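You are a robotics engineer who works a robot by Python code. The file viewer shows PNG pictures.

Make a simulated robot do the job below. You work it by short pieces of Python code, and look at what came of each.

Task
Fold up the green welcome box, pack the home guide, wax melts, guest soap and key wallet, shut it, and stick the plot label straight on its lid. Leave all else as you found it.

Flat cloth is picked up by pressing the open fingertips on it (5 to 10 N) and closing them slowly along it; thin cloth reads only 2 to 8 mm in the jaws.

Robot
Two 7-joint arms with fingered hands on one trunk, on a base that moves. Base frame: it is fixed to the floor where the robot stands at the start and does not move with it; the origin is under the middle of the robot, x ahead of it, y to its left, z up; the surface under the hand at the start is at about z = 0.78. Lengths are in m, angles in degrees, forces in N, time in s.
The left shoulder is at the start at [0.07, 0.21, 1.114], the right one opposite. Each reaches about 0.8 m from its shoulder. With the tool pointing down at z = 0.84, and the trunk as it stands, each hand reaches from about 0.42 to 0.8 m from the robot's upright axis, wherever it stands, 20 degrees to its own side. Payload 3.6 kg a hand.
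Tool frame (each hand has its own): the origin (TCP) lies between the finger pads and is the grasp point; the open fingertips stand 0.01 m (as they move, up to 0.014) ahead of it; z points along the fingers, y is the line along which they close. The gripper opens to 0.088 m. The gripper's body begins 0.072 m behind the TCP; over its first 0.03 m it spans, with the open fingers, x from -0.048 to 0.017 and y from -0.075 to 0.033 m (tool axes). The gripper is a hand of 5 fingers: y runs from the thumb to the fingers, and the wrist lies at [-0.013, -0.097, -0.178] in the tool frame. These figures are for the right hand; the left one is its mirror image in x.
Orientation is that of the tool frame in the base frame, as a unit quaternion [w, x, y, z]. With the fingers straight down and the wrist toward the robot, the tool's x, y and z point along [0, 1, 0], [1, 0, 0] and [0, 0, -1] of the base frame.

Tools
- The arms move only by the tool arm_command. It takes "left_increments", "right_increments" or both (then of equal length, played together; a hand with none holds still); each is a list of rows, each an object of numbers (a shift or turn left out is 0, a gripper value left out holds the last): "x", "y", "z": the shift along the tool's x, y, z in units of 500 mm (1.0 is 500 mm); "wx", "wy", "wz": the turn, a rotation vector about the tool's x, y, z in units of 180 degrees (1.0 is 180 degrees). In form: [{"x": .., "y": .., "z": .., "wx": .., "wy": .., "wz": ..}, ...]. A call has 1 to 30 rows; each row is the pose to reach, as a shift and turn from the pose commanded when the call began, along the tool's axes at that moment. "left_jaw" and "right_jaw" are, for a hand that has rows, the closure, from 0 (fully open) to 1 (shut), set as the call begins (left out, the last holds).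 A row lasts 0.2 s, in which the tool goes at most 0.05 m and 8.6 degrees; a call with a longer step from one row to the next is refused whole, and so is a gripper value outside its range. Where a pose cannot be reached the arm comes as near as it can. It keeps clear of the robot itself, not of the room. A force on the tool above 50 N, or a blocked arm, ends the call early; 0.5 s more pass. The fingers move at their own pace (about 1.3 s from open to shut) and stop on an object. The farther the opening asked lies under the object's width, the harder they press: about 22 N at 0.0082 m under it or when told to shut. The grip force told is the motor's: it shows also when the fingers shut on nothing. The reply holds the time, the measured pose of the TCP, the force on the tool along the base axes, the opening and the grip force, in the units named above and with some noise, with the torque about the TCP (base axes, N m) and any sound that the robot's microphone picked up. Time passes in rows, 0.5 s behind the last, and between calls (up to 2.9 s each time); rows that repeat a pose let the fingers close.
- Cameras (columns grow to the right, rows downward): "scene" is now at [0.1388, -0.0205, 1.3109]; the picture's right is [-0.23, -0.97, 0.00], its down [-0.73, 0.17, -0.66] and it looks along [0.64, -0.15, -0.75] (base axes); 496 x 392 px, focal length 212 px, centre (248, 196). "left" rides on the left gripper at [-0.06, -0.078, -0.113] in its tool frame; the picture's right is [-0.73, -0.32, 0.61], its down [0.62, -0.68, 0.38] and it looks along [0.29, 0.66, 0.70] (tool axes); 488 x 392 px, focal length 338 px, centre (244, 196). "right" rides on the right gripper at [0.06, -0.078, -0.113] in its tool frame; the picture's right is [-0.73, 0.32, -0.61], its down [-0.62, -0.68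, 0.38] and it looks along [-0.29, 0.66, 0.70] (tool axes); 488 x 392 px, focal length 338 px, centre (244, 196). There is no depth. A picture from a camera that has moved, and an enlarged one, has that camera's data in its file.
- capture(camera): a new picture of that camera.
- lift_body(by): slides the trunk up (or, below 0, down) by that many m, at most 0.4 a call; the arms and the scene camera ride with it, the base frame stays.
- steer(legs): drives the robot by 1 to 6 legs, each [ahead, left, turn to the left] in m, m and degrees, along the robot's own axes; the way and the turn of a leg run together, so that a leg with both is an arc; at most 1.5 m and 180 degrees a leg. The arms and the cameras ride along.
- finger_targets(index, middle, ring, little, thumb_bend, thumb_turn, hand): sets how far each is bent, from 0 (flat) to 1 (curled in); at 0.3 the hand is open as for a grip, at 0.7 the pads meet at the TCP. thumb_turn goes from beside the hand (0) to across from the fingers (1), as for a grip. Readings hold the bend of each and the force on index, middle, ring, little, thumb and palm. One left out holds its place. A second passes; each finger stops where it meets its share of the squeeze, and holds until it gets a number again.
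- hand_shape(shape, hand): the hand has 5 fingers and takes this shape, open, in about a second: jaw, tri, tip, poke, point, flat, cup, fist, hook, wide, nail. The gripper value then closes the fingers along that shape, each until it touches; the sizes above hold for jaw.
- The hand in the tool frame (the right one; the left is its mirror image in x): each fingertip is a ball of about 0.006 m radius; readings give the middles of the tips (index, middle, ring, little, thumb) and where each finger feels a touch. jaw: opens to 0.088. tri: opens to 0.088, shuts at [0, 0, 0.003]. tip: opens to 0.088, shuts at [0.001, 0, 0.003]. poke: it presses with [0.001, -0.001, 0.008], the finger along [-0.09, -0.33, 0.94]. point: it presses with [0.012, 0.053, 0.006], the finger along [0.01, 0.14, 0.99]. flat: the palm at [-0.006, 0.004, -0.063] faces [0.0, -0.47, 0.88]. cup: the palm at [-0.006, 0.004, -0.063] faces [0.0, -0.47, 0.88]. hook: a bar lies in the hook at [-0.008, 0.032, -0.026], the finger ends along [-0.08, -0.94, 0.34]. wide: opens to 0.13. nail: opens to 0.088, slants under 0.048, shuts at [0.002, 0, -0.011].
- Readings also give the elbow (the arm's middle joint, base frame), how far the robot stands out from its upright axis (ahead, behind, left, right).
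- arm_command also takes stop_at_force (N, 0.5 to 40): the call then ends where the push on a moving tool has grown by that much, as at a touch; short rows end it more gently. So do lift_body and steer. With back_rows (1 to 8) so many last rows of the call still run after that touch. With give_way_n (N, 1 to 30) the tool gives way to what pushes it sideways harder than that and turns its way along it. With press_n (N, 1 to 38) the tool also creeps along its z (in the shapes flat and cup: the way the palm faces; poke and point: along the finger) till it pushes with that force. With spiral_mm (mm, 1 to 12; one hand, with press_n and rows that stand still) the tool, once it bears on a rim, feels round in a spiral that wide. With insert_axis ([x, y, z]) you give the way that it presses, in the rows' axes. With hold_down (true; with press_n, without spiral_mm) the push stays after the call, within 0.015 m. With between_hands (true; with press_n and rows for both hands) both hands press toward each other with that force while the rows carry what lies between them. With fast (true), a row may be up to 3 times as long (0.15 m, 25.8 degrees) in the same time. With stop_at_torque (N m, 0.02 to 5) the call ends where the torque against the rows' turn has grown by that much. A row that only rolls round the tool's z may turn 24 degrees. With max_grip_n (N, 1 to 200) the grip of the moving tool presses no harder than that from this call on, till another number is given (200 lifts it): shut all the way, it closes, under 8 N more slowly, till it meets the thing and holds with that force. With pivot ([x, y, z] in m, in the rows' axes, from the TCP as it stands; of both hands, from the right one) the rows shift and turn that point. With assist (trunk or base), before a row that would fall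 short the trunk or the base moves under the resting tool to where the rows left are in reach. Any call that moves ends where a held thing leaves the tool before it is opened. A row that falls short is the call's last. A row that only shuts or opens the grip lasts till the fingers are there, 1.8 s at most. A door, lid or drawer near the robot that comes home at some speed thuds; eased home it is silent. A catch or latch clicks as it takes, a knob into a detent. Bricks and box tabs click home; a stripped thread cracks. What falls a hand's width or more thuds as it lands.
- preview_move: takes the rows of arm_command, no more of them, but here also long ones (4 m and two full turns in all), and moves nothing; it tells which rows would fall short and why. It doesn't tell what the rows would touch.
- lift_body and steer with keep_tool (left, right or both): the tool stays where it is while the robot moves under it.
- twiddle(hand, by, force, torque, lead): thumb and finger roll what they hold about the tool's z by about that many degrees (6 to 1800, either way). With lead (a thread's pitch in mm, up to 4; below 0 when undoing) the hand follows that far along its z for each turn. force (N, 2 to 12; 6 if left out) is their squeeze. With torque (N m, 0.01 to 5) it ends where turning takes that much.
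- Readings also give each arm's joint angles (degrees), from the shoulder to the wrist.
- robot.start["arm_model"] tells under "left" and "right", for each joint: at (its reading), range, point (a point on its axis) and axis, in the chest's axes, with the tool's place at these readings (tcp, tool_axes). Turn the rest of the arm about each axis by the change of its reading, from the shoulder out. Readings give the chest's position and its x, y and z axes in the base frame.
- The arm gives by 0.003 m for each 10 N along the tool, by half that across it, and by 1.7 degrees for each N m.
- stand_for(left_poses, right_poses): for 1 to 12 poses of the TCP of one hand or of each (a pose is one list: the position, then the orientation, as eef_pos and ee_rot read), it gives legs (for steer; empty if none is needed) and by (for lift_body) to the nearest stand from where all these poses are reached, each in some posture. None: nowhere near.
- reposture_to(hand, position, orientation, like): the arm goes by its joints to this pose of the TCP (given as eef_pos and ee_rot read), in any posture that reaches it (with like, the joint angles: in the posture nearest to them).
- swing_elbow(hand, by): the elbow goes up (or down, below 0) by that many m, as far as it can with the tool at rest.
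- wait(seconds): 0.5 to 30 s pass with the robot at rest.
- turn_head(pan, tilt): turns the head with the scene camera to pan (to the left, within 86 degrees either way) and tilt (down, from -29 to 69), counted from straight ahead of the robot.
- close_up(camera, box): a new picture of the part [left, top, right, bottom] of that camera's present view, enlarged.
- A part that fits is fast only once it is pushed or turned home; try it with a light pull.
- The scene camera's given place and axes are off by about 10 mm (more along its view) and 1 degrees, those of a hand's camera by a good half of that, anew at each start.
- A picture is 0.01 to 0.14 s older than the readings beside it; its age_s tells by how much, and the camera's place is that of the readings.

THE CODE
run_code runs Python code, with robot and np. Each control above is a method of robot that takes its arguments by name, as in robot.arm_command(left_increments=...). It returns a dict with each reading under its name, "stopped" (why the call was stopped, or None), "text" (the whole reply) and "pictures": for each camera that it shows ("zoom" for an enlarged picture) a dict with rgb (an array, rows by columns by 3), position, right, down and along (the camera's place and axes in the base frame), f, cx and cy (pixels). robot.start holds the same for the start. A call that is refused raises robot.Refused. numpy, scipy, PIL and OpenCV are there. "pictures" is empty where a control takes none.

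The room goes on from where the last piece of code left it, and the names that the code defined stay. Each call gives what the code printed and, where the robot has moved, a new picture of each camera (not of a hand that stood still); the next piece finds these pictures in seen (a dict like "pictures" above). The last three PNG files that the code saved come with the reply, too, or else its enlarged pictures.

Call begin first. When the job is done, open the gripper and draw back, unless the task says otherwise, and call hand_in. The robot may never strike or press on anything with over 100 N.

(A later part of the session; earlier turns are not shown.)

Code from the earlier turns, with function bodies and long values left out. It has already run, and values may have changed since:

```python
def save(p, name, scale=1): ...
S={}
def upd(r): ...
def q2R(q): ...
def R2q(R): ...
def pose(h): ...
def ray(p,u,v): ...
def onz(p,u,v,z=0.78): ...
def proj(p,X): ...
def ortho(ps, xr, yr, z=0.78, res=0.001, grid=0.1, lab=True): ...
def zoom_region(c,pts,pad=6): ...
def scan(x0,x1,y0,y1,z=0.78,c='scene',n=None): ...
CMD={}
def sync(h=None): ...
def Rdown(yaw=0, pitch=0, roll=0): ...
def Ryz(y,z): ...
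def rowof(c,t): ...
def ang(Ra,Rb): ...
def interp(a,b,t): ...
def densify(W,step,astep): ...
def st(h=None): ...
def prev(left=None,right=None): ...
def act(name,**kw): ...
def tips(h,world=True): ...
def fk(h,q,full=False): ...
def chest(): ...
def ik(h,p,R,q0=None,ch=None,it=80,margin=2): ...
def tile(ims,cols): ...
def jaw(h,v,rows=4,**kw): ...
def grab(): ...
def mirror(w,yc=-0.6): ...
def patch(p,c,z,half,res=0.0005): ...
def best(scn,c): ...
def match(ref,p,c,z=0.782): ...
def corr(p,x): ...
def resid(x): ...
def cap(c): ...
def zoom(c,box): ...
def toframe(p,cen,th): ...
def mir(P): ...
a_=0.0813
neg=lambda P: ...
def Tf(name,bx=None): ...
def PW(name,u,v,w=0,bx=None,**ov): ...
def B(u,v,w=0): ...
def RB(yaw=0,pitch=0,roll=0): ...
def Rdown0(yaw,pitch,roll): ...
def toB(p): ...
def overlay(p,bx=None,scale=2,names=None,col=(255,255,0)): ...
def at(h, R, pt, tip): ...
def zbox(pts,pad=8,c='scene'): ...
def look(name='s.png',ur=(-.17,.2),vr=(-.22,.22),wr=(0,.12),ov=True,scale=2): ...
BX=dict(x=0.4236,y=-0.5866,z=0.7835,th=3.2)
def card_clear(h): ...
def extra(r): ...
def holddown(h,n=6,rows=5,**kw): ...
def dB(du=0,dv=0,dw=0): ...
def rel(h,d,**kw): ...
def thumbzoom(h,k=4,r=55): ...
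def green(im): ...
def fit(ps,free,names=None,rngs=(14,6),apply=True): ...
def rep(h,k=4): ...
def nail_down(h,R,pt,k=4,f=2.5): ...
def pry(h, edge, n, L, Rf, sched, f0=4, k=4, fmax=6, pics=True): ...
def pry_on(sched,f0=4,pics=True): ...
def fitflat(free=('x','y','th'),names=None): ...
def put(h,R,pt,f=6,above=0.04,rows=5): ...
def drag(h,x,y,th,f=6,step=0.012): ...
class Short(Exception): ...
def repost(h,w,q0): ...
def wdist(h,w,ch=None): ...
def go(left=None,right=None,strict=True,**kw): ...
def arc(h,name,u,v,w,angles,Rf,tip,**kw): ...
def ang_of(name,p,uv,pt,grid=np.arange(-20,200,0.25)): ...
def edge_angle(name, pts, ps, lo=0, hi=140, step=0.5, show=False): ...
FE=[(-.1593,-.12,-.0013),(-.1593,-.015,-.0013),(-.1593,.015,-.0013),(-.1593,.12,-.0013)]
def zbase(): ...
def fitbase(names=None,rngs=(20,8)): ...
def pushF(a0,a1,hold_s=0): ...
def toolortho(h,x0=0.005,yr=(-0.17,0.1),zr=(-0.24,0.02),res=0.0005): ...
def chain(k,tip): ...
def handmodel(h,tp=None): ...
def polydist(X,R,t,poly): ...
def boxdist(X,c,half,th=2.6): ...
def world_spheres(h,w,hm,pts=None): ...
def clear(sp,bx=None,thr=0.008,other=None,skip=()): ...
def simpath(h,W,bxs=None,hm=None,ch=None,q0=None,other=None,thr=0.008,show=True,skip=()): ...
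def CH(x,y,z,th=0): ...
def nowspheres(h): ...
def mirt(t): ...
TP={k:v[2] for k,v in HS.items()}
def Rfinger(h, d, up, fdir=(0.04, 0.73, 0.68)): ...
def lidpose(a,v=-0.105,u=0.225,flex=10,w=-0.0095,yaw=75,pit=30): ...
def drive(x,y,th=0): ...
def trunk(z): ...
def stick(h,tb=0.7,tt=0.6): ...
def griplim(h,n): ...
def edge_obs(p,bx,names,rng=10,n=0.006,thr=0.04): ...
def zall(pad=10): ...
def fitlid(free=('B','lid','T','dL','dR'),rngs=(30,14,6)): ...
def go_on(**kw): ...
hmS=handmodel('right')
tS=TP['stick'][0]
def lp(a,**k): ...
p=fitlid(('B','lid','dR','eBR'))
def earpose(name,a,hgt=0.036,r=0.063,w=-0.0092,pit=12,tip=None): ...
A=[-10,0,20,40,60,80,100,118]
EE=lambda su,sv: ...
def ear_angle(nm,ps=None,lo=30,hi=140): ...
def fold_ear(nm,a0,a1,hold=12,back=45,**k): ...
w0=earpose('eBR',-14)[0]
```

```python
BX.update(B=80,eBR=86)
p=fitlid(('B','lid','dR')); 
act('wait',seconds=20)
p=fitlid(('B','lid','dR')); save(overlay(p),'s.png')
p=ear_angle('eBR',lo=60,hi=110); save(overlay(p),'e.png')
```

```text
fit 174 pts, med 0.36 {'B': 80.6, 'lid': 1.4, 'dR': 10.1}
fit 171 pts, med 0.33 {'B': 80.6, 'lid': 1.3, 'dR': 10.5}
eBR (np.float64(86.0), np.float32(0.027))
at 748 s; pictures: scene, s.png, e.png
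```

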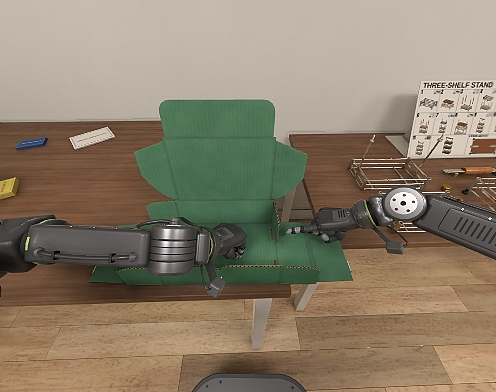

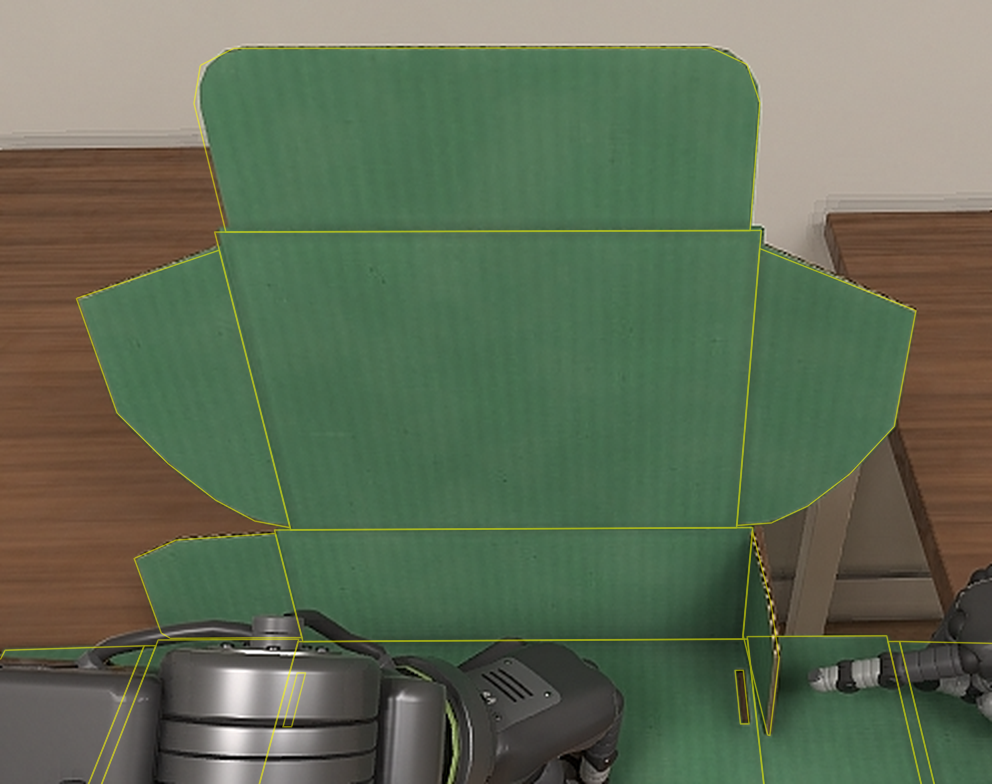

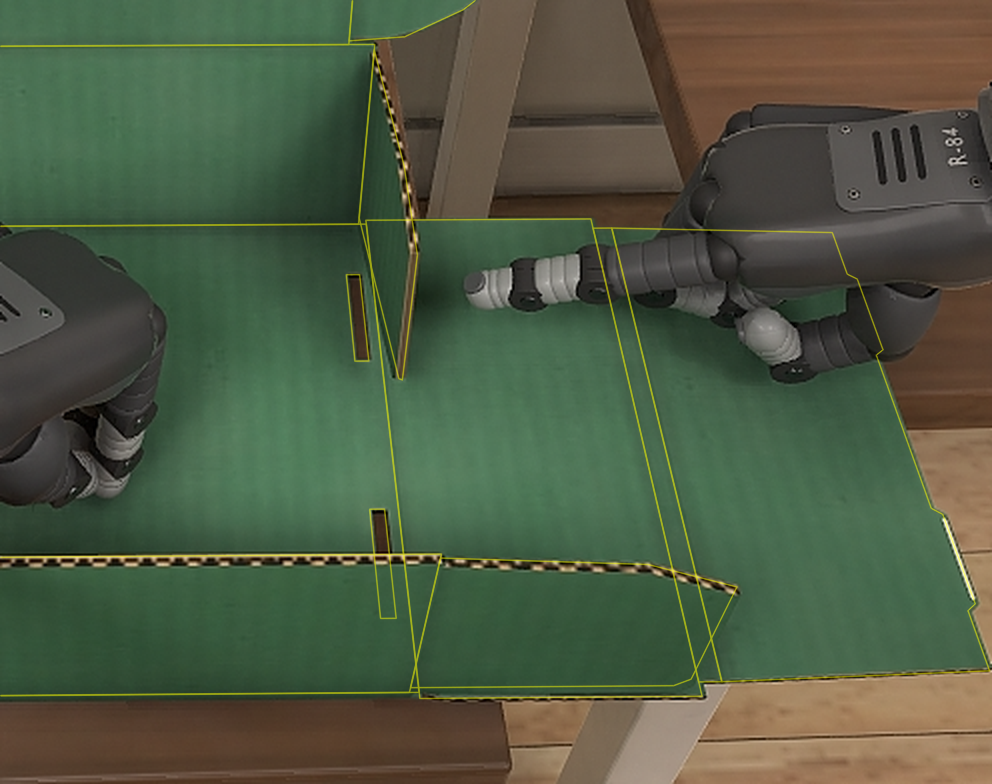

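```python
def earpose(name,a,hgt=0.036,r=0.061,w=-0.0092,pit=12,yf=84):
    h='right' if name[2]=='R' else 'left'; sv=-1 if h=='right' else 1; su=1 if name[1]=='B' else -1
    yaw=(88-max(a,0)*0.13) if su>0 else yf
    bx=dict(BX,**{name:a}); t=tS if h=='right' else tSL
    return at(h,RB(-sv*yaw,pit),PW(name,su*(0.0813+hgt),sv*(0.123+r),w,bx=bx),t),bx
L=[earpose('eFR',a) for a in [-14,0,30,60,90,120]]
w0=L[0][0]
pre=[(CMD['right'][0]+dB(0,-0.07,0.01),CMD['right'][1]),(w0[0]+dB(0.09,-0.045,0.015),w0[1]),(w0[0]+dB(0,-0.045,0.015),w0[1])]
simpath('right',pre+[l[0] for l in L],[BX]*3+[l[1] for l in L],hmS,other=nowspheres('left'),thr=0.012);
prev(right=pre+[l[0] for l in L]);
```

```text
0 [ 65  74 -77 108 124 -52 -65] e=0 
1 [ 64  78 -76 113 126 -55 -69] e=0 
2 [ 60  94 -79 131 127 -48 -72] e=0 
3 [ 58  87 -79 134 116 -41 -60] e=0 eFR/index1:-3 eFR/indextip:1
4 [ 59  85 -79 131 117 -43 -61] e=0 eFR/index2:0 eFR/indextip:1
5 [ 60  80 -78 125 117 -45 -60] e=0 eFR/index2:3 eFR/indextip:1
6 [ 62  73 -78 121 115 -46 -56] e=0 eFR/index2:4 eFR/indextip:1
7 [ 63  68 -78 120 110 -45 -49] e=0 eFR/index2:5 eFR/indextip:1
8 [ 64  63 -80 122 103 -43 -41] e=0 eFR/index2:4 eFR/indextip:1
every row is in reach
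right fingertips at the last pose, as now bent (base frame): [[0.282, -0.852, 0.818], [0.292, -0.939, 0.82], [0.305, -0.944, 0.828], [0.316, -0.947, 0.831], [0.279, -0.937, 0.815]]
at 748 s; pictures: scene
```

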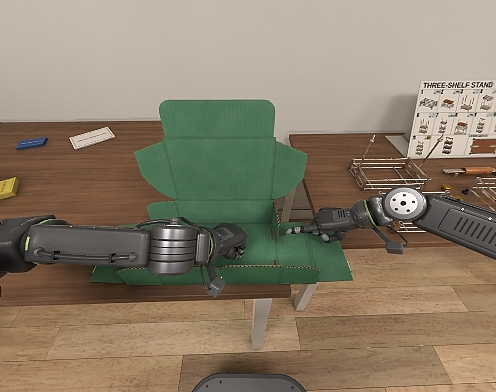

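```python
go_on(right=pre+[w0],step=0.02,quiet=True); rep('right',0)
fold_ear('eFR',-14,122,hold=15)
print(edge_angle('F',FE,[zbase()],70,110))
```

```text
[-0.1026 -0.1806  0.0367] F [0.2, -0.7, 0.7] ff [0.0, 0.1, 0.1, 0.1, 0.1, 0.0] other [0.3, 1.0, 19.6]
13 [-0.076  -0.1829  0.0414] F [-0.2, -1.6, -0.3] ff [0.8, 0.1, 0.1, 0.0, 0.0, 0.1] other [1.1, 2.5, 19.9]
40 [-0.0492 -0.1775  0.0344] F [-0.7, -0.6, 0.2] ff [0.8, 0.1, 0.0, 0.0, 0.0, 0.0] other [-0.5, 1.3, 20.3]
68 [-0.0286 -0.1575  0.0297] F [-1.0, -0.3, -0.8] ff [0.7, 0.1, 0.1, 0.1, 0.0, 0.0] other [0.1, 0.5, 20.7]
95 [-0.0219 -0.1315  0.0285] F [0.1, -0.1, 0.0] ff [0.6, 0.0, 0.0, 0.0, 0.0, 0.0] other [-0.4, 0.5, 19.7]
122 [-0.0153 -0.0966  0.0419] F [0.3, -0.4, -0.5] ff [0.7, 0.1, 0.0, 0.0, 0.0, 0.0] other [0.0, 0.6, 20.0]
eFR (np.float64(129.0), np.float32(0.024))
eFR (np.float64(94.0), np.float32(0.071))
(np.float64(84.0), np.float32(0.114))
at 780 s; pictures: scene, right, held.png, s.png
```

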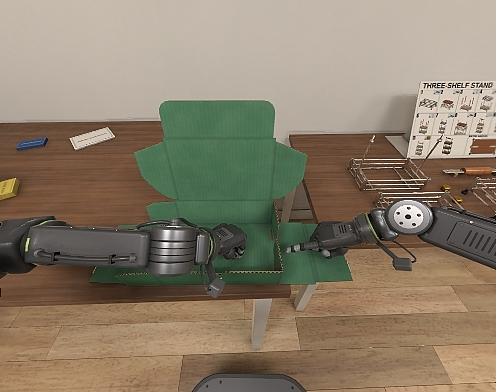

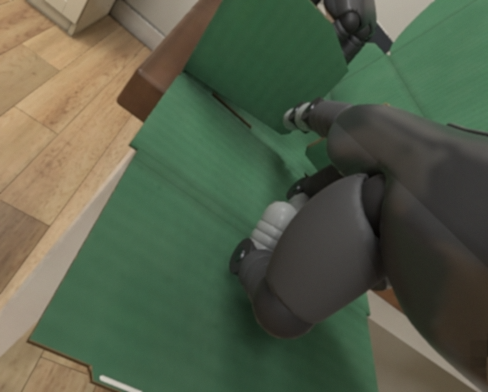

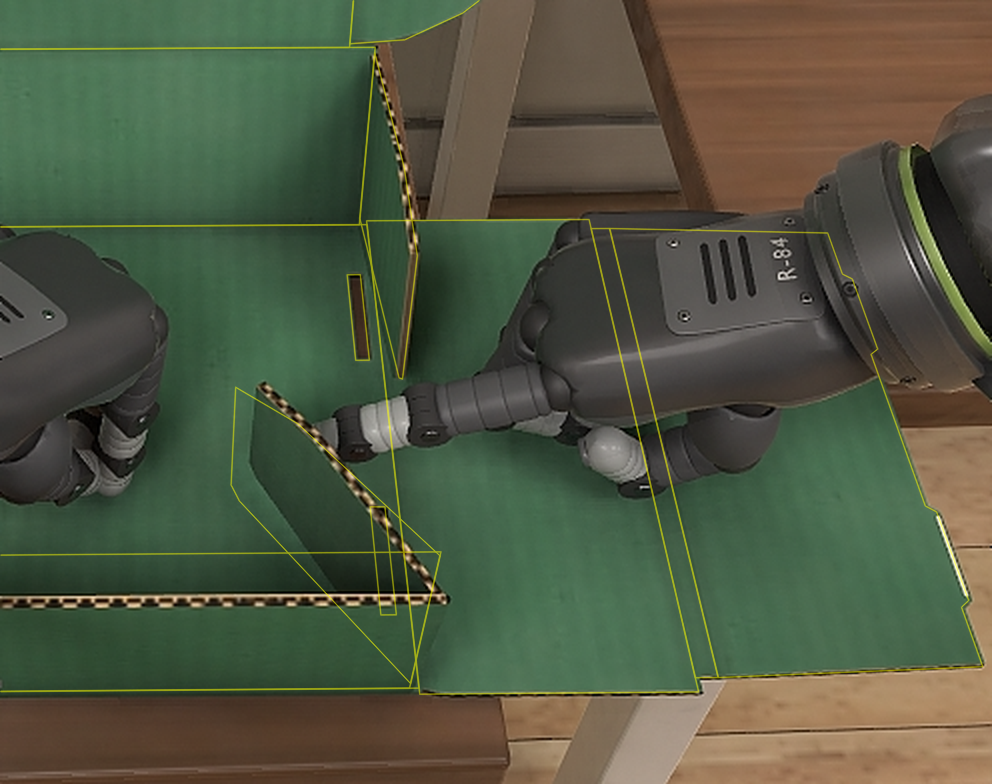

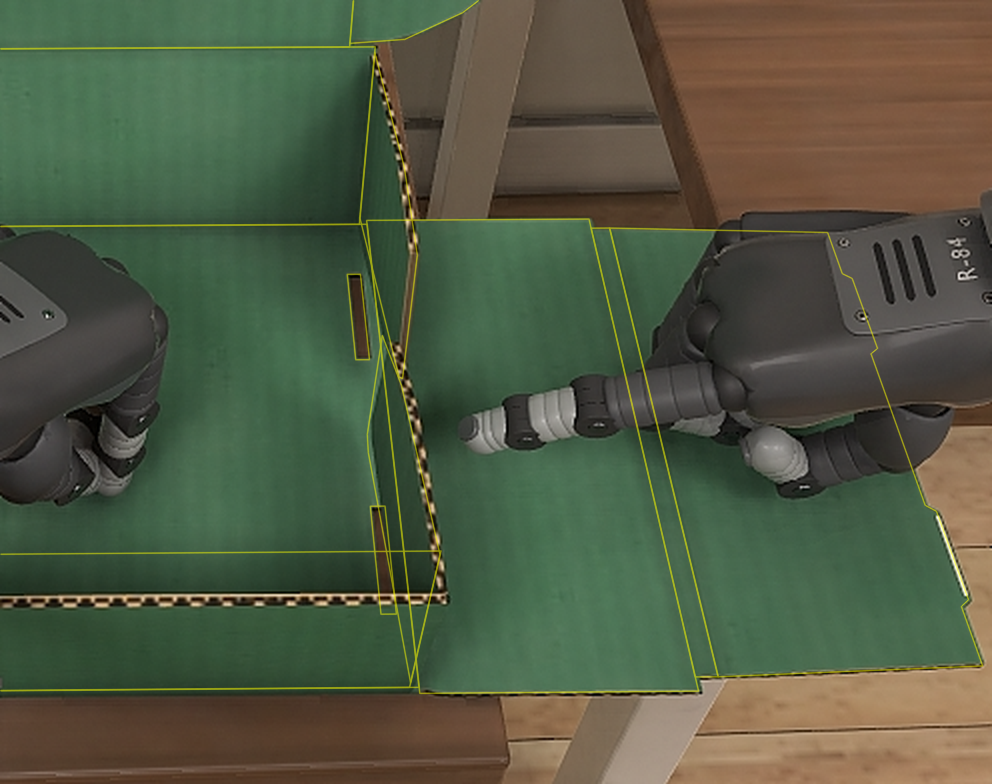

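```python
BX['F']=84
ear_angle('eFR',lo=70,hi=110)
def fp(a): return at('right',RB(60,15),PW('F',-0.143,-0.10,-0.009,F=a),tS)
W=[(CMD['right'][0]+dB(-0.005,-0.03,0.02),CMD['right'][1]),(fp(65)[0]+dB(-0.005,-0.065,0),RB(70,15)),fp(65),fp(80),fp(95)]
simpath('right',W,None,hmS,other=nowspheres('left'),thr=0.008); prev(right=W);
```

```text
eFR (np.float64(94.5), np.float32(0.073))
0 [ 64  75 -77 120 118 -49 -58] e=0 
1 [ 62  94 -91 141 119 -28 -59] e=30 
2 [ 68  78 -99 141  82 -21 -13] e=59 
3 [  75   77 -102  141   80  -23   -7] e=52 F/index2:6 F/indextip:5
4 [  79   75 -104  141   76  -24   -1] e=43 F/index1:-7 F/indextip:-3 eFR/index1:0
right hand would fall short: row 2, 3, 4, 5 (row 2: joint 4 at its end (1 is at the shoulder); short by 0.031 m and 4.0 degrees; the last pose is in reach with the trunk moved by 0.1 m; with assist the robot looks for a place from which the rows are in reach)
right fingertips at the last pose, as now bent (base frame): [[0.22, -0.855, 0.844], [0.194, -0.937, 0.844], [0.203, -0.947, 0.851], [0.212, -0.954, 0.854], [0.184, -0.929, 0.839]]
at 780 s; pictures: scene, 714_zoom.png
```

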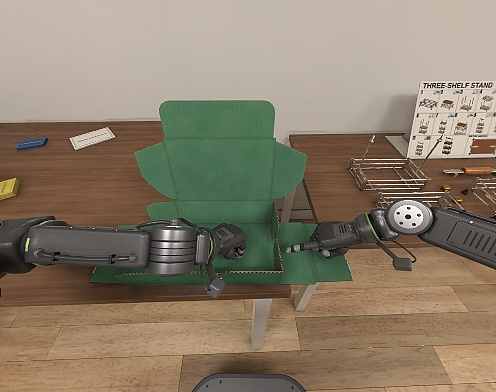

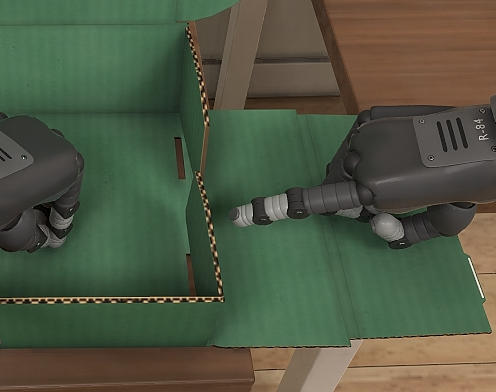

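```python
def sidepose(side,a1,a2,r=0.055,u=-0.012,w=-0.009,pit=25,yaw=88,tip=None,flex=0):
    h='right' if side=='R' else 'left'; sv=-1 if side=='R' else 1
    bx=dict(BX,**{side+'1':a1,side+'2':a2/2,side+'3':a2/2}); t=tip if tip is not None else (tS if h=='right' else tSL)
    return at(h,RB(-sv*yaw,pit),PW(side+'3',u,sv*(0.2107+r),w,bx=bx),t),bx
ch=CH(-0.15,-0.78,1.06)
hmL=handmodel('left')
wl=(B(0.0,0.055,0.009),RB(-60,5)); rl=simpath('left',[wl],None,hmL,ch,skip=('base','table'),thr=0.015); oth=world_spheres('left',wl,hmL,rl[0][2])
L=[sidepose('R',0,0,r=0.095,w=-0.022,pit=30),sidepose('R',0,0,w=-0.022,pit=30),sidepose('R',15,5,pit=30),sidepose('R',45,5),sidepose('R',70,5),sidepose('R',90,5,pit=20),sidepose('R',90,45,pit=10),sidepose('R',90,75,pit=0),sidepose('R',90,100,pit=-15)]
simpath('right',[l[0] for l in L],[l[1] for l in L],hmS,ch,other=oth,thr=0.012);
W=[at('right',RB(88,36),B(u,-0.105,w),tS) for u,w in((-0.035,0.10),(-0.035,0.078),(0.035,0.078))]
simpath('right',W,None,hmS,ch,other=oth,thr=0.012);
```

```text
0 [  83   53 -102  120   67  -36   16] e=0 
0 [  59   61  -91   59  161  -78 -121] e=6 
1 [  59   60  -91   64  161  -73 -119] e=0 R3/index1:2
2 [  64   66  -91   74  159  -72 -111] e=0 R3/index1:-3 R3/indextip:0
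3 [ 75  71 -91  89 151 -66 -95] e=0 R3/index2:2 R3/indextip:0
4 [ 79  70 -90  98 148 -60 -85] e=0 R3/index2:5 R3/indextip:0
5 [ 85  66 -92 104 140 -54 -72] e=0 R3/index2:6 R3/indextip:0
6 [ 92  60 -97 108 127 -53 -56] e=0 R3/index2:7 R3/indextip:0
7 [  97   54 -101  109  117  -54  -44] e=0 R3/index2:7 R3/indextip:0
8 [ 104   45 -107  108  109  -61  -31] e=0 R3/index2:6 R3/indextip:0
0 [ 52  63 -70 104 147 -49 -89] e=0 
1 [ 49  62 -70 102 147 -49 -92] e=0 eFR/index2:-1 eFR/indextip:8
2 [ 55  51 -70  83 146 -58 -91] e=0 eBR/index1:-0
at 780 s; pictures: none, as the robot has not moved
```

```python
go_on(right=[(CMD['right'][0]+dB(0,-0.03,0.09),None)],quiet=True)
go_on(left=[(CMD['left'][0]+dB(0,0,0.03),None),(B(-0.01,0.02,0.12),RB(-50,5))],quiet=True)
drive(-0.15,-0.78); trunk(1.06)
def fitfloor(names=('base','L1','L3','R1','R3'),rngs=(20,8)):
    ps=[zbox([B(u,v) for u in(-.1,.1) for v in vr],3) for vr in((-.3,0),(0,.3))]
    return fit(ps,['x','y','th'],list(names),rngs=rngs)
fitfloor()
put('left',RB(-60,5),B(0.0,0.055,0),f=18,above=0.11,rows=8)
tS=tips('right',False)[0]; print(tS)
for u in(-0.035,0.035):
    go_on(right=[at('right',RB(88,34),B(u,-0.105,0.10),tS)],step=0.02,quiet=True)
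    go_on(right=[at('right',RB(88,34),B(u,-0.105,0.076),tS)],step=0.004,hold=4,quiet=True); rep('right',0)
    go_on(right=[at('right',RB(88,34),B(u,-0.105,0.105),tS)],step=0.01,quiet=True)
go_on(right=[at('right',RB(85,30),B(-0.01,-0.2,0.11),tS)],step=0.02,quiet=True)
BX['B']=89; fitlid(('B','lid','dR')); BX['F']=float(edge_angle('F',FE,[zbase()],70,110)[0]); print(BX['F'])
ear_angle('eBR',lo=70,hi=110); p=ear_angle('eFR',lo=70,hi=110); save(overlay(p),'s.png')
```

```text
at [-0.1486, -0.7814, 1.0368] [-0.1513, -0.7829, -0.0]
fit 216 pts, med 0.92 {'x': 0.3026, 'y': -0.7521, 'th': 1.2}
  > stopped in row 5 (left hand): the force on the tool changed by as much as was asked; the commanded pose now lies on the row's line, as far along as the tool got
  > []
left: p=[ 0.3006 -0.6973  0.792 ] dcmd=[0. 0. 0.]mm/0.0deg F=[-0.4, 3.0, 17.6] ff=[15.5, 0.0, 0.0, 0.0, 20.6, 0.0] gap=0.0 q=[74.7, 53.6, -92.0, 119.8, 66.0, -40.7, 13.1]
[ 0.0084  0.0783 -0.0183]
[-0.0363 -0.1041  0.0783] F [2.0, -0.9, 2.2] ff [3.2, 0.0, 0.0, 0.0, 0.1, 0.0] other [-0.5, 2.6, 17.5]
[ 0.0334 -0.1068  0.0763] F [-0.4, 0.2, 0.3] ff [0.8, 0.0, 0.0, 0.0, 0.1, 0.0] other [-0.1, 2.7, 17.9]
fit 122 pts, med 0.62 {'B': 82.0, 'lid': -0.7, 'dR': 10.8}
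85.5
eBR (np.float64(86.0), np.float32(0.021))
eFR (np.float64(94.5), np.float32(0.073))
at 804 s; pictures: scene, right, left, s.png
```

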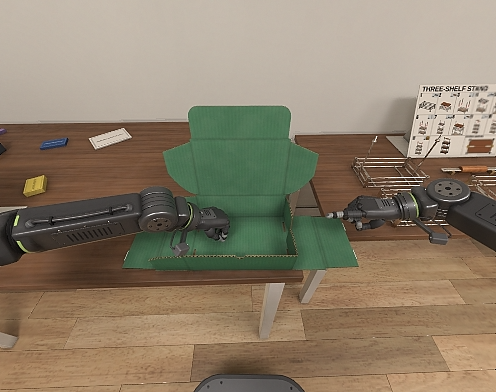

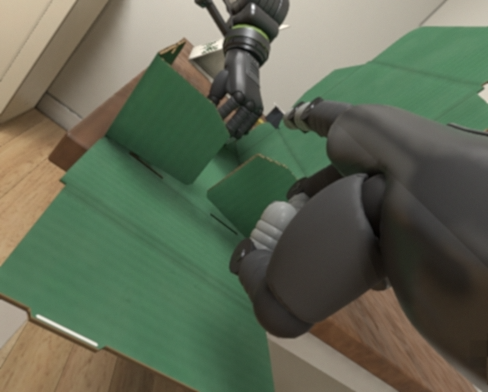

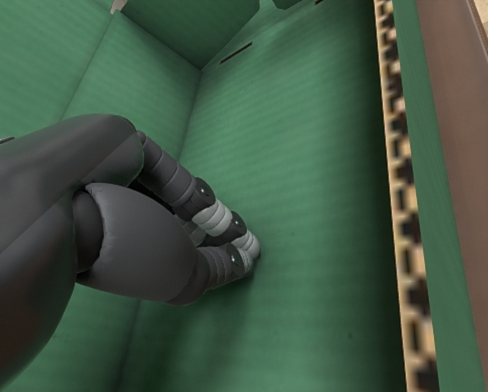

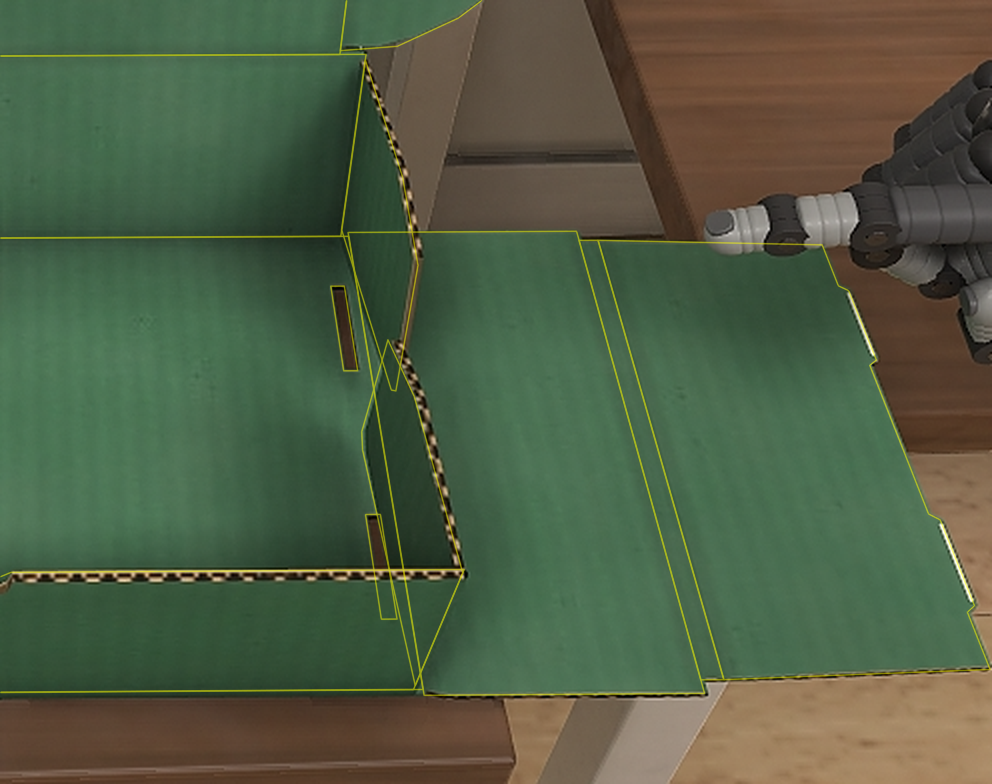

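```python
kw=dict(yaw=78)
L=[sidepose('R',0,0,r=0.10,w=0.07,pit=26,**kw),sidepose('R',0,0,r=0.10,w=-0.024,pit=26,**kw),sidepose('R',0,0,r=0.056,w=-0.024,pit=26,**kw)]
prev(right=[l[0] for l in L])
simpath('right',[l[0] for l in L],[l[1] for l in L],hmS,other=nowspheres('left'),thr=0.02)
go_on(right=[L[0][0],L[1][0]],step=0.025,quiet=True); go_on(right=L[2][0],step=0.01); 
for a1,pit,yaw in[(5,28,78),(20,28,80),(35,26,82),(50,24,85),(65,22,88),(80,20,88),(88,18,88)]:
    go_on(right=sidepose('R',a1,4,pit=pit,yaw=yaw)[0],step=0.009,quiet=True); print(a1,end=' '); rep('right',0)
    if np.linalg.norm(S['right_ft_force'])>7: break
BX.update(R1=a1,R2=2,R3=2)
def zside(sv): return zbox([B(u,sv*v,w) for u in(-.1,.1) for v in(.02,.22) for w in(0,.16)],3)
save(overlay(zside(-1)),'s.png')
```

```text
every row is in reach
right fingertips at the last pose, as now bent (base frame): [[0.296, -1.02, 0.76], [0.297, -1.103, 0.743], [0.309, -1.112, 0.749], [0.319, -1.117, 0.752], [0.285, -1.099, 0.738]]
0 [ 48  77 -66  82 150 -69 -99] e=0 
1 [  42   67  -69   69  152  -68 -111] e=0 
2 [  42   68  -69   78  150  -60 -108] e=0 R3/index1:1 R3/indextip:14
right: p=[ 0.2936 -1.0839  0.707 ] dcmd=[ 0.9124 -2.1135 -1.7276]mm/0.1deg F=[0.2, 0.5, -0.1] ff=[0.0, 0.0, 0.0, 0.1, 0.0, 0.0] gap=0.068 q=[41.5, 68.3, -69.2, 78.9, 150.6, -60.3, -107.9]
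5 [-0.0129 -0.2676  0.0057] F [-0.6, 0.4, -0.2] ff [0.4, 0.0, 0.1, 0.0, 0.0, 0.0] other [-1.1, 3.1, 16.7]
20 [-0.0126 -0.2604  0.0426] F [0.5, -0.1, -1.7] ff [0.9, 0.0, 0.0, 0.0, 0.0, 0.0] other [-0.9, 3.0, 17.1]
35 [-0.0083 -0.2461  0.0773] F [0.8, 0.2, -1.0] ff [1.1, 0.0, 0.0, 0.0, 0.1, 0.0] other [0.3, 3.1, 17.3]
50 [-0.0191 -0.2194  0.1079] F [-0.1, -0.1, -0.9] ff [1.1, 0.1, 0.0, 0.0, 0.0, 0.0] other [-0.2, 3.2, 17.5]
65 [-0.0122 -0.1877  0.1344] F [-1.0, -0.3, -0.3] ff [0.9, 0.0, 0.1, 0.0, 0.1, 0.0] other [-0.4, 2.2, 17.0]
80 [-0.0086 -0.1513  0.1479] F [-0.2, 0.0, 0.2] ff [0.7, 0.0, 0.0, 0.0, 0.1, 0.1] other [0.3, 3.6, 17.7]
88 [-0.0063 -0.1317  0.1469] F [0.7, -1.2, -0.5] ff [0.7, 0.1, 0.0, 0.0, 0.0, 0.0] other [-0.8, 2.7, 16.8]
at 820 s; pictures: scene, right, s.png
```

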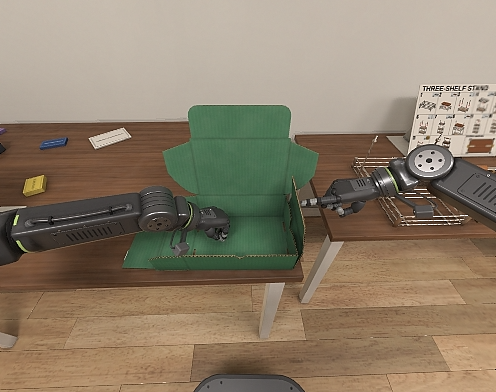

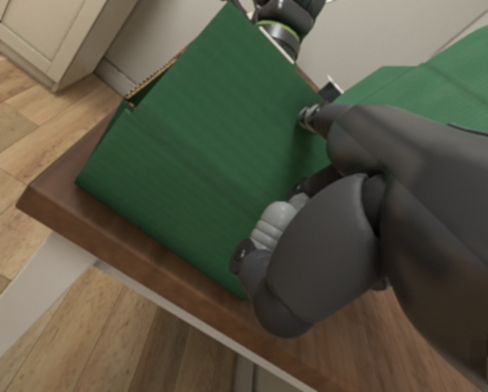

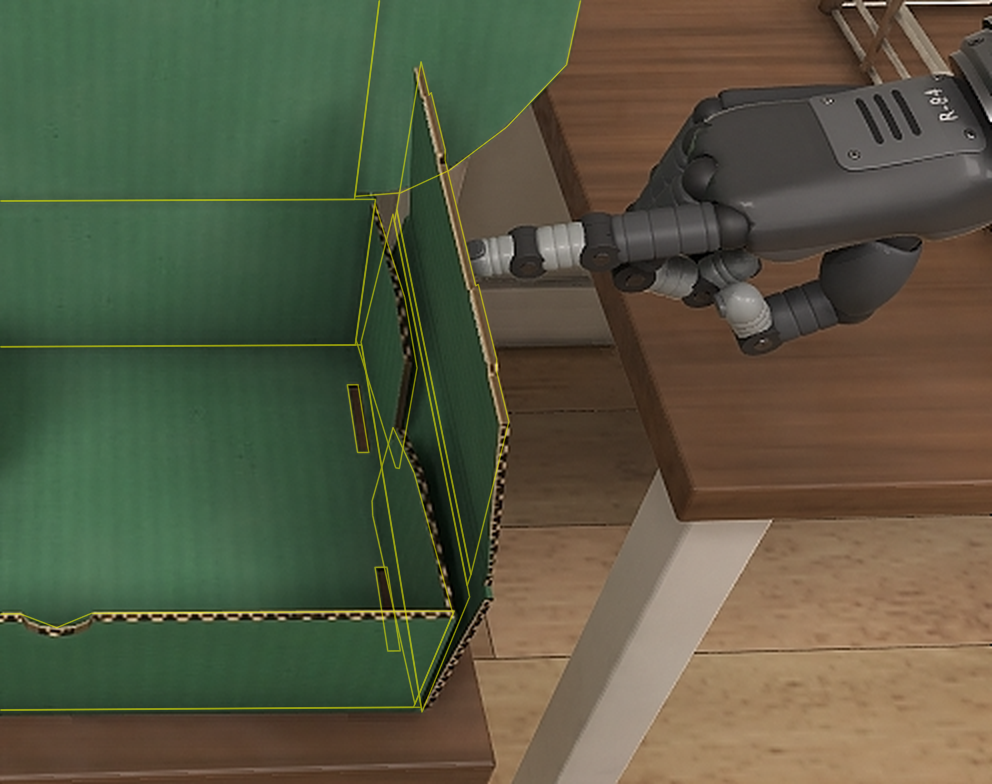

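```python
ims=[]
for a2,pit in[(15,16),(30,12),(45,8),(60,2),(75,-5),(90,-12)]:
    go_on(right=sidepose('R',90,a2,pit=pit,yaw=88,r=0.058)[0],step=0.006,astep=4,quiet=True); print(a2,end=' '); rep('right',0)
    BX.update(R1=90,R2=a2/2,R3=a2/2)
    if a2 in(30,60,90): ims.append(overlay(zside(-1),scale=1.3))
    if np.linalg.norm(S['right_ft_force'])>8: break
save(tile(ims,2),'t.png')
```

```text
15 [-0.0064 -0.1188  0.1457] F [-0.4, -0.4, 0.5] ff [0.8, 0.0, 0.1, 0.1, 0.1, 0.0] other [-0.3, 3.0, 16.7]
30 [-0.0067 -0.0997  0.1454] F [-0.3, -0.3, 1.3] ff [1.4, 0.1, 0.0, 0.0, 0.0, 0.0] other [-1.0, 2.6, 15.9]
45 [-0.0087 -0.0851  0.1391] F [-1.2, -0.6, 1.9] ff [1.9, 0.1, 0.0, 0.0, 0.0, 0.0] other [-1.4, 1.7, 16.7]
60 [-0.0162 -0.0747  0.1249] F [-0.1, -2.1, 0.8] ff [1.6, 0.0, 0.1, 0.0, 0.0, 0.0] other [-0.7, 2.1, 19.4]
75 [-0.0185 -0.0732  0.1058] F [0.8, -1.2, 2.8] ff [1.9, 0.0, 0.2, 0.0, 0.1, 0.0] other [-0.3, 0.7, 18.1]
90 [-0.0156 -0.0661  0.0901] F [0.7, 1.5, 2.2] ff [2.3, 0.0, 0.0, 0.0, 0.0, 0.0] other [-0.4, 0.1, 18.6]
at 827 s; pictures: scene, right, t.png
```

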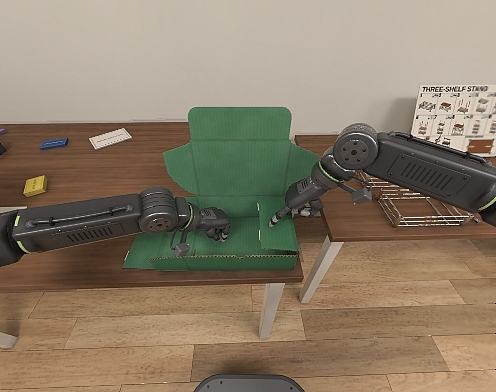

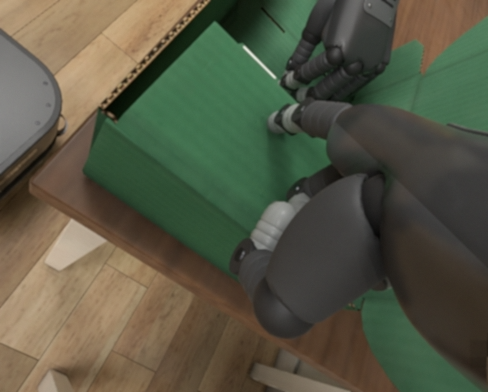

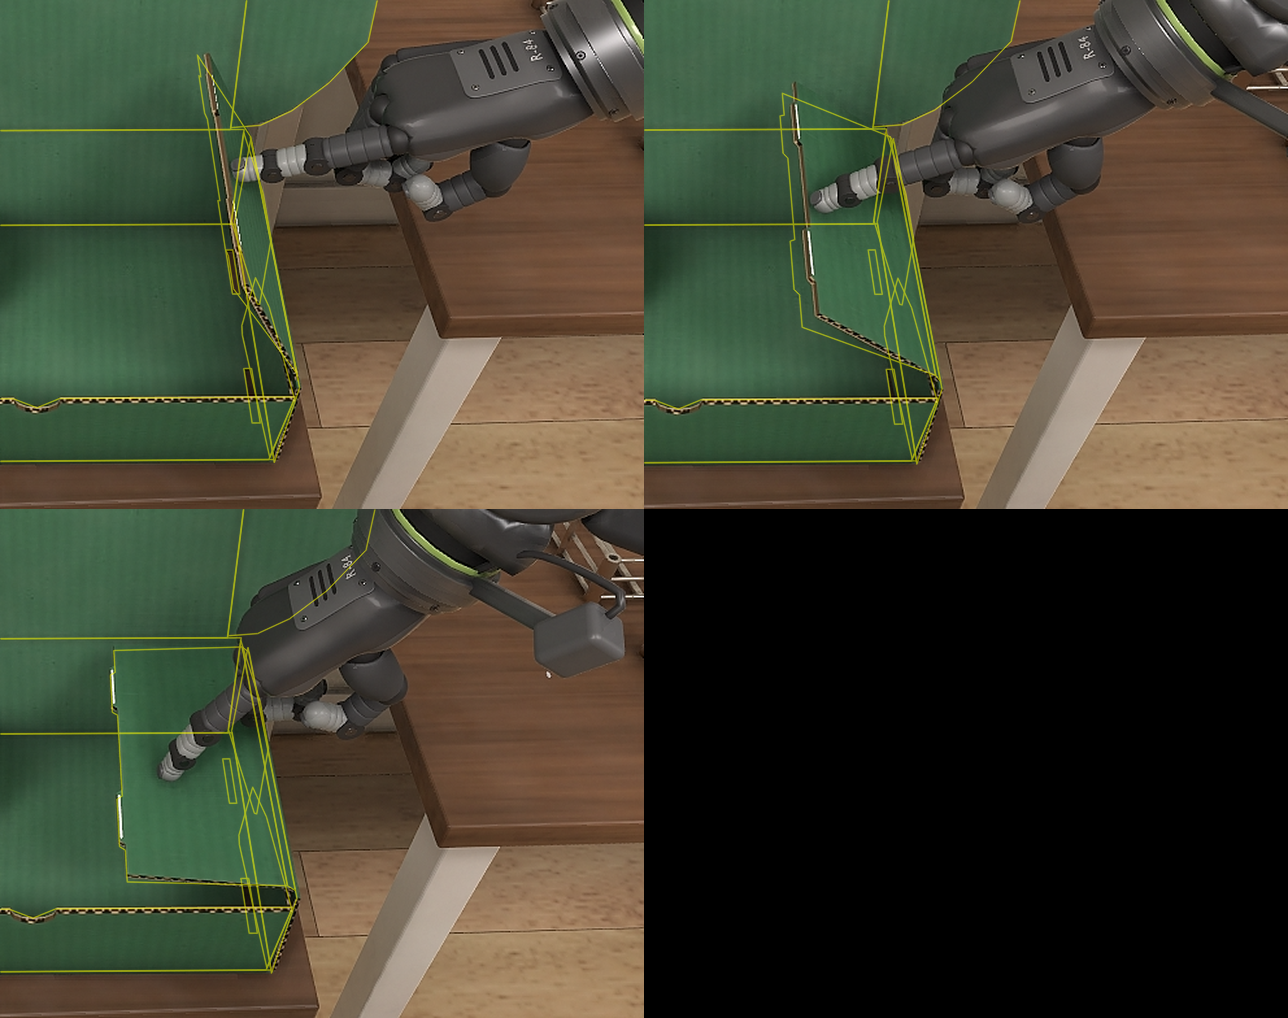

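```python
act('wait',seconds=20)
W=[sidepose('R',a1,a2,pit=pit,yaw=88,r=0.058)[0] for a1,a2,pit in[(88,75,-8),(82,62,-2),(74,52,3),(62,42,8)]]
go_on(right=W,step=0.008,quiet=True); rep('right',0)
go_on(right=(CMD['right'][0]+dB(0,-0.03,0.03),None),quiet=True)
BX.update(R1=72,R2=27,R3=27)
act('hand_shape',shape='jaw',hand='right')
save(overlay(zside(-1)),'s.png')
```

```text
[-0.0143 -0.1581  0.1348] F [0.5, -0.4, 0.6] ff [0.0, 0.0, 0.0, 0.0, 0.0, 0.1] other [-1.5, 0.3, 18.4]
at 852 s; pictures: scene, right, s.png
```

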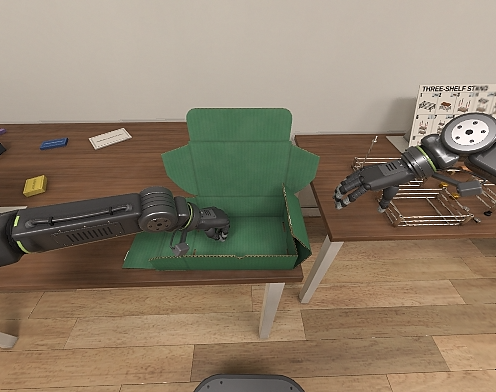

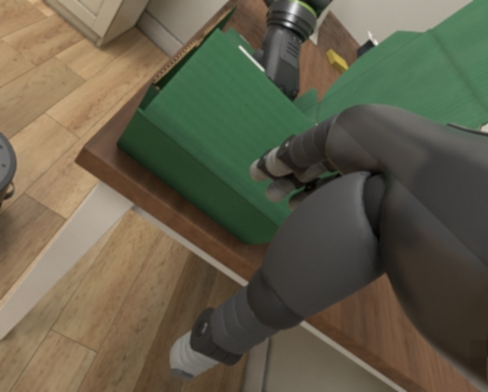

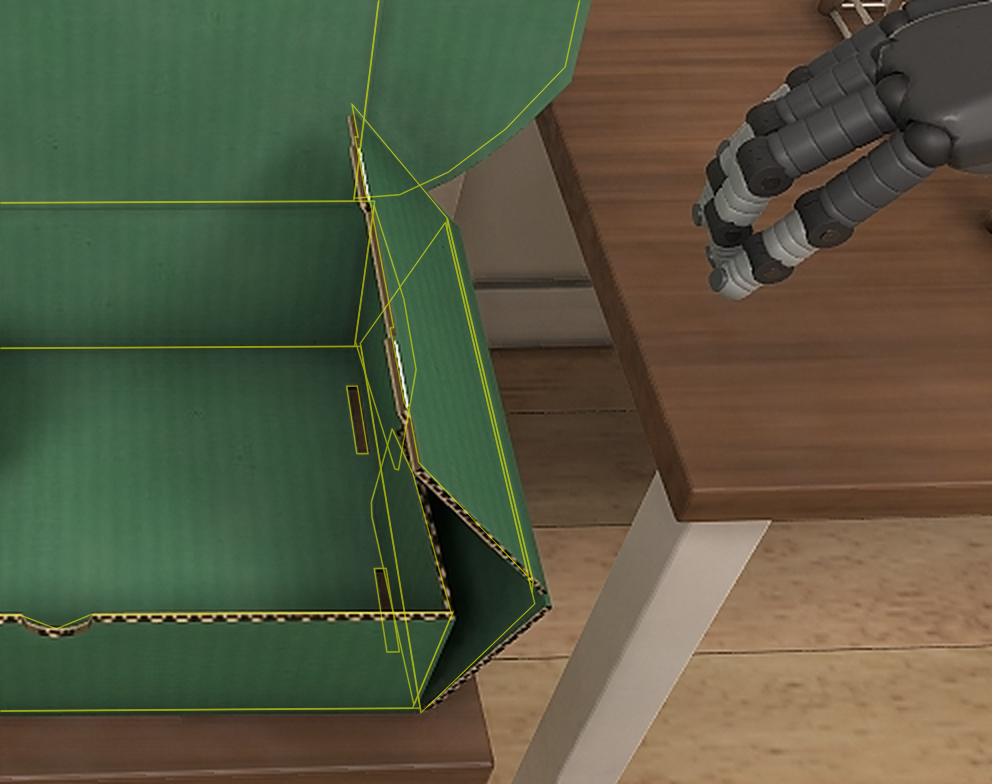

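```python
def jawtips(h,j):
    t=TP['jaw']*(1-j)+TP['shut']*j
    return t if h=='right' else mirt(t)
def pinchpose(side,a2,r=0.056,u=-0.002,pit=4,pre=0.0005):
    h='right' if side=='R' else 'left'; sv=-1 if side=='R' else 1
    bx=dict(BX,**{side+'1':90,side+'2':a2/2,side+'3':a2/2})
    f=PW(side+'3',u,sv*(0.2107+r),-0.0075,bx=bx); D=(0.1337-pre)-sv*toB(f)[1]
    j=float(np.clip(1-(D-0.0125)/0.088,0,1)); t=jawtips(h,j)[1]
    return at(h,RB(-sv*90,pit),f,t),bx,j
tJ=TP['jaw'][1]
L=[sidepose('R',a1,a2,pit=pit,yaw=90,r=0.058,u=-0.002,tip=tJ,w=-0.008) for a1,a2,pit in[(62,52,0),(69,62,0),(80,68,0),(90,76,0),(90,90,2)]]
hmJ=handmodel('right',TP['jaw'])
simpath('right',[l[0] for l in L],[l[1] for l in L],hmJ,other=nowspheres('left'),thr=0.006)
for a2 in range(100,181,10):
    w,bx,j=pinchpose('R',a2); print(a2,round(j,2),end=' '); simpath('right',[w],[bx],handmodel('right',jawtips('right',j)),other=nowspheres('left'),thr=0.005)
```

```text
0 [ 84  60 -77 108 115 -72 -46] e=0 R3/index2:4 R3/indextip:-0 R3/middle2:-0 R3/middletip:-1 R3/ring2:4 R3/ringtip:1
1 [ 84  56 -78 109 113 -70 -42] e=0 R3/index2:6 R3/indextip:-0 R3/middle2:2 R3/middletip:-1 R3/ringtip:2
2 [ 84  52 -79 109 111 -67 -38] e=0 R3/indextip:-0 R3/middle2:4 R3/middletip:-1 R3/ringtip:2
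3 [ 83  49 -81 110 108 -64 -35] e=0 R3/indextip:0 R3/middle2:5 R3/middletip:-1 R3/ringtip:2
4 [ 81  49 -81 109 107 -61 -37] e=0 R3/indextip:0 R3/middletip:-1 R3/ringtip:2
100 0.36 0 [ 80  48 -83 109 107 -57 -37] e=0 R1/thumb2:1 R1/thumbtip:-4 R2/thumb2:1 R2/thumbtip:-3 R3/indextip:-1 R3/middletip:-1 R3/ringtip:1 R3/thumb2:4 R3/thumbtip:5
110 0.37 0 [ 79  48 -83 109 106 -56 -38] e=0 eFR/thumbtip:5 R1/thumb2:-2 R1/thumbtip:-4 R2/thumb2:-1 R3/indextip:-1 R3/middletip:-1 R3/ringtip:1
120 0.4 0 [ 78  48 -84 109 106 -56 -39] e=0 eFR/thumbtip:5 R1/thumb2:-2 R1/thumbtip:-4 R2/thumb1:0 R3/indextip:-1 R3/middletip:-1 R3/ringtip:1
130 0.45 0 [ 77  48 -84 108 105 -55 -40] e=0 eFR/thumbtip:4 R1/thumb2:-2 R1/thumbtip:-4 R2/thumb1:0 R3/indextip:-1 R3/middletip:-1 R3/ringtip:1
140 0.51 0 [ 76  48 -85 108 105 -54 -41] e=0 eFR/thumbtip:4 R1/thumb2:-2 R1/thumbtip:-5 R2/thumb1:1 R3/indextip:-1 R3/middletip:-1 R3/ringtip:1
150 0.59 0 [ 75  49 -85 108 105 -54 -42] e=0 eFR/thumbtip:4 R1/thumb2:-3 R1/thumbtip:-5 R2/thumb1:3 R3/index2:5 R3/indextip:-1 R3/middletip:-1 R3/ringtip:1
160 0.69 0 [ 75  49 -85 107 105 -54 -43] e=0 eFR/thumbtip:3 R1/thumb2:-3 R1/thumbtip:-5 R2/thumb0:3 R3/index2:4 R3/indextip:-1 R3/littletip:5 R3/middletip:-1 R3/ringtip:1
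170 0.79 0 [ 74  50 -85 107 105 -53 -43] e=0 eFR/thumb2:4 eFR/thumbtip:2 R1/thumb2:-5 R1/thumbtip:-6 R2/thumb0:3 R3/index2:3 R3/indextip:-1 R3/littletip:3 R3/middle2:5 R3/middletip:-1 R3/ringtip:0
180 0.9 0 [ 74  50 -85 107 105 -53 -44] e=0 eFR/index2:3 eFR/indextip:-0 eFR/middletip:0 eFR/thumb2:4 eFR/thumbtip:2 R1/thumb2:-5 R1/thumbtip:-7 R2/little0:3 R3/index2:1 R3/indextip:-1 R3/little2:2 R3/littletip:1 R3/middle2:4 R3/middletip:-1 R3/ring2:5 R3/ringtip:0 R3/thumb2:4 R3/thumbtip:2
at 852 s; pictures: none, as the robot has not moved
```

```python
def jawtips(h,j):
    o=np.array([[0.005,0.049,0.002],[-0.009,0.05,0.003],[-0.023,0.05,0],[-0.036,0.048,-0.016],[0,-0.05,0.001]]); c=np.array([[0.005,0.006,0.003],[-0.009,0.006,0.003],[-0.023,0.006,0],[-0.036,0.008,-0.01],[0,-0.007,0.003]])
    t=o*(1-j)+c*j
    return t if h=='right' else mirt(t)
def pinchpose(side,a2,r=0.056,u=-0.002,pit=4,pre=0.0005):
    h='right' if side=='R' else 'left'; sv=-1 if side=='R' else 1
    bx=dict(BX,**{side+'1':90,side+'2':a2/2,side+'3':a2/2})
    f=PW(side+'3',u,sv*(0.2107+r),-0.0085,bx=bx); R=RB(-sv*90,pit)
    js=np.linspace(0,1,101); e=[abs(sv*toB(f+R@(jawtips(h,j)[4]-jawtips(h,j)[1]))[1]-(0.135-pre)) for j in js]; j=float(js[np.argmin(e)])
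    return at(h,R,f,jawtips(h,j)[1]),bx,j
go_on(right=[(L[0][0][0]+dB(0,-0.01,0.01),L[0][0][1])],step=0.02,quiet=True)
go_on(right=[l[0] for l in L],step=0.007,quiet=True); rep('right',1)
ims=[]
def pinch_to(side,As,**k):
    h='right' if side=='R' else 'left'
    for a2 in As:
        w,bx,j=pinchpose(side,a2,**k)
        go_on(**{h:w,h+'_jaw':j},step=0.005,hold=2,quiet=True); BX.update(bx)
        print(a2,j,'gap',S[h+'_finger_gap'],'thumb',toB(tips(h)[4]),end=' '); rep(h,1)
        if max(S[h+'_finger forces'])>15: print('high'); break
pinch_to('R',[104,118,130,140])
save(overlay(zside(-1)),'s.png')
```

```text
[-0.0007 -0.064   0.0927] F [1.1, -0.6, 1.1] ff [0.1, 1.2, 0.0, 0.0, 0.0, 0.0] other [0.3, -0.4, 17.3]
104 0.34 gap 0.0589 thumb [-0.0108 -0.1357  0.0729] [-0.0013 -0.0645  0.0768] F [0.6, -0.8, 2.1] ff [0.1, 1.6, 0.0, 0.0, 0.0, 0.2] other [-0.9, 0.1, 17.0]
118 0.37 gap 0.0572 thumb [-0.013  -0.1359  0.0612] [-0.0034 -0.0668  0.0656] F [0.4, -0.1, 0.9] ff [0.0, 1.5, 0.0, 0.1, 0.0, 0.0] other [-0.7, -0.7, 15.8]
130 0.42 gap 0.051 thumb [-0.0095 -0.1375  0.05  ] [-0.0007 -0.0733  0.053 ] F [0.3, -0.5, 1.8] ff [0.0, 1.9, 0.0, 0.0, 0.1, 0.1] other [0.5, 0.1, 16.2]
140 0.49 gap 0.0421 thumb [-0.0111 -0.1325  0.0422] [-0.0032 -0.0775  0.0448] F [0.3, -0.9, 2.7] ff [1.0, 0.8, 0.5, 0.1, 1.5, 0.0] other [-0.1, -0.4, 17.5]
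at 864 s; pictures: scene, right, s.png
```

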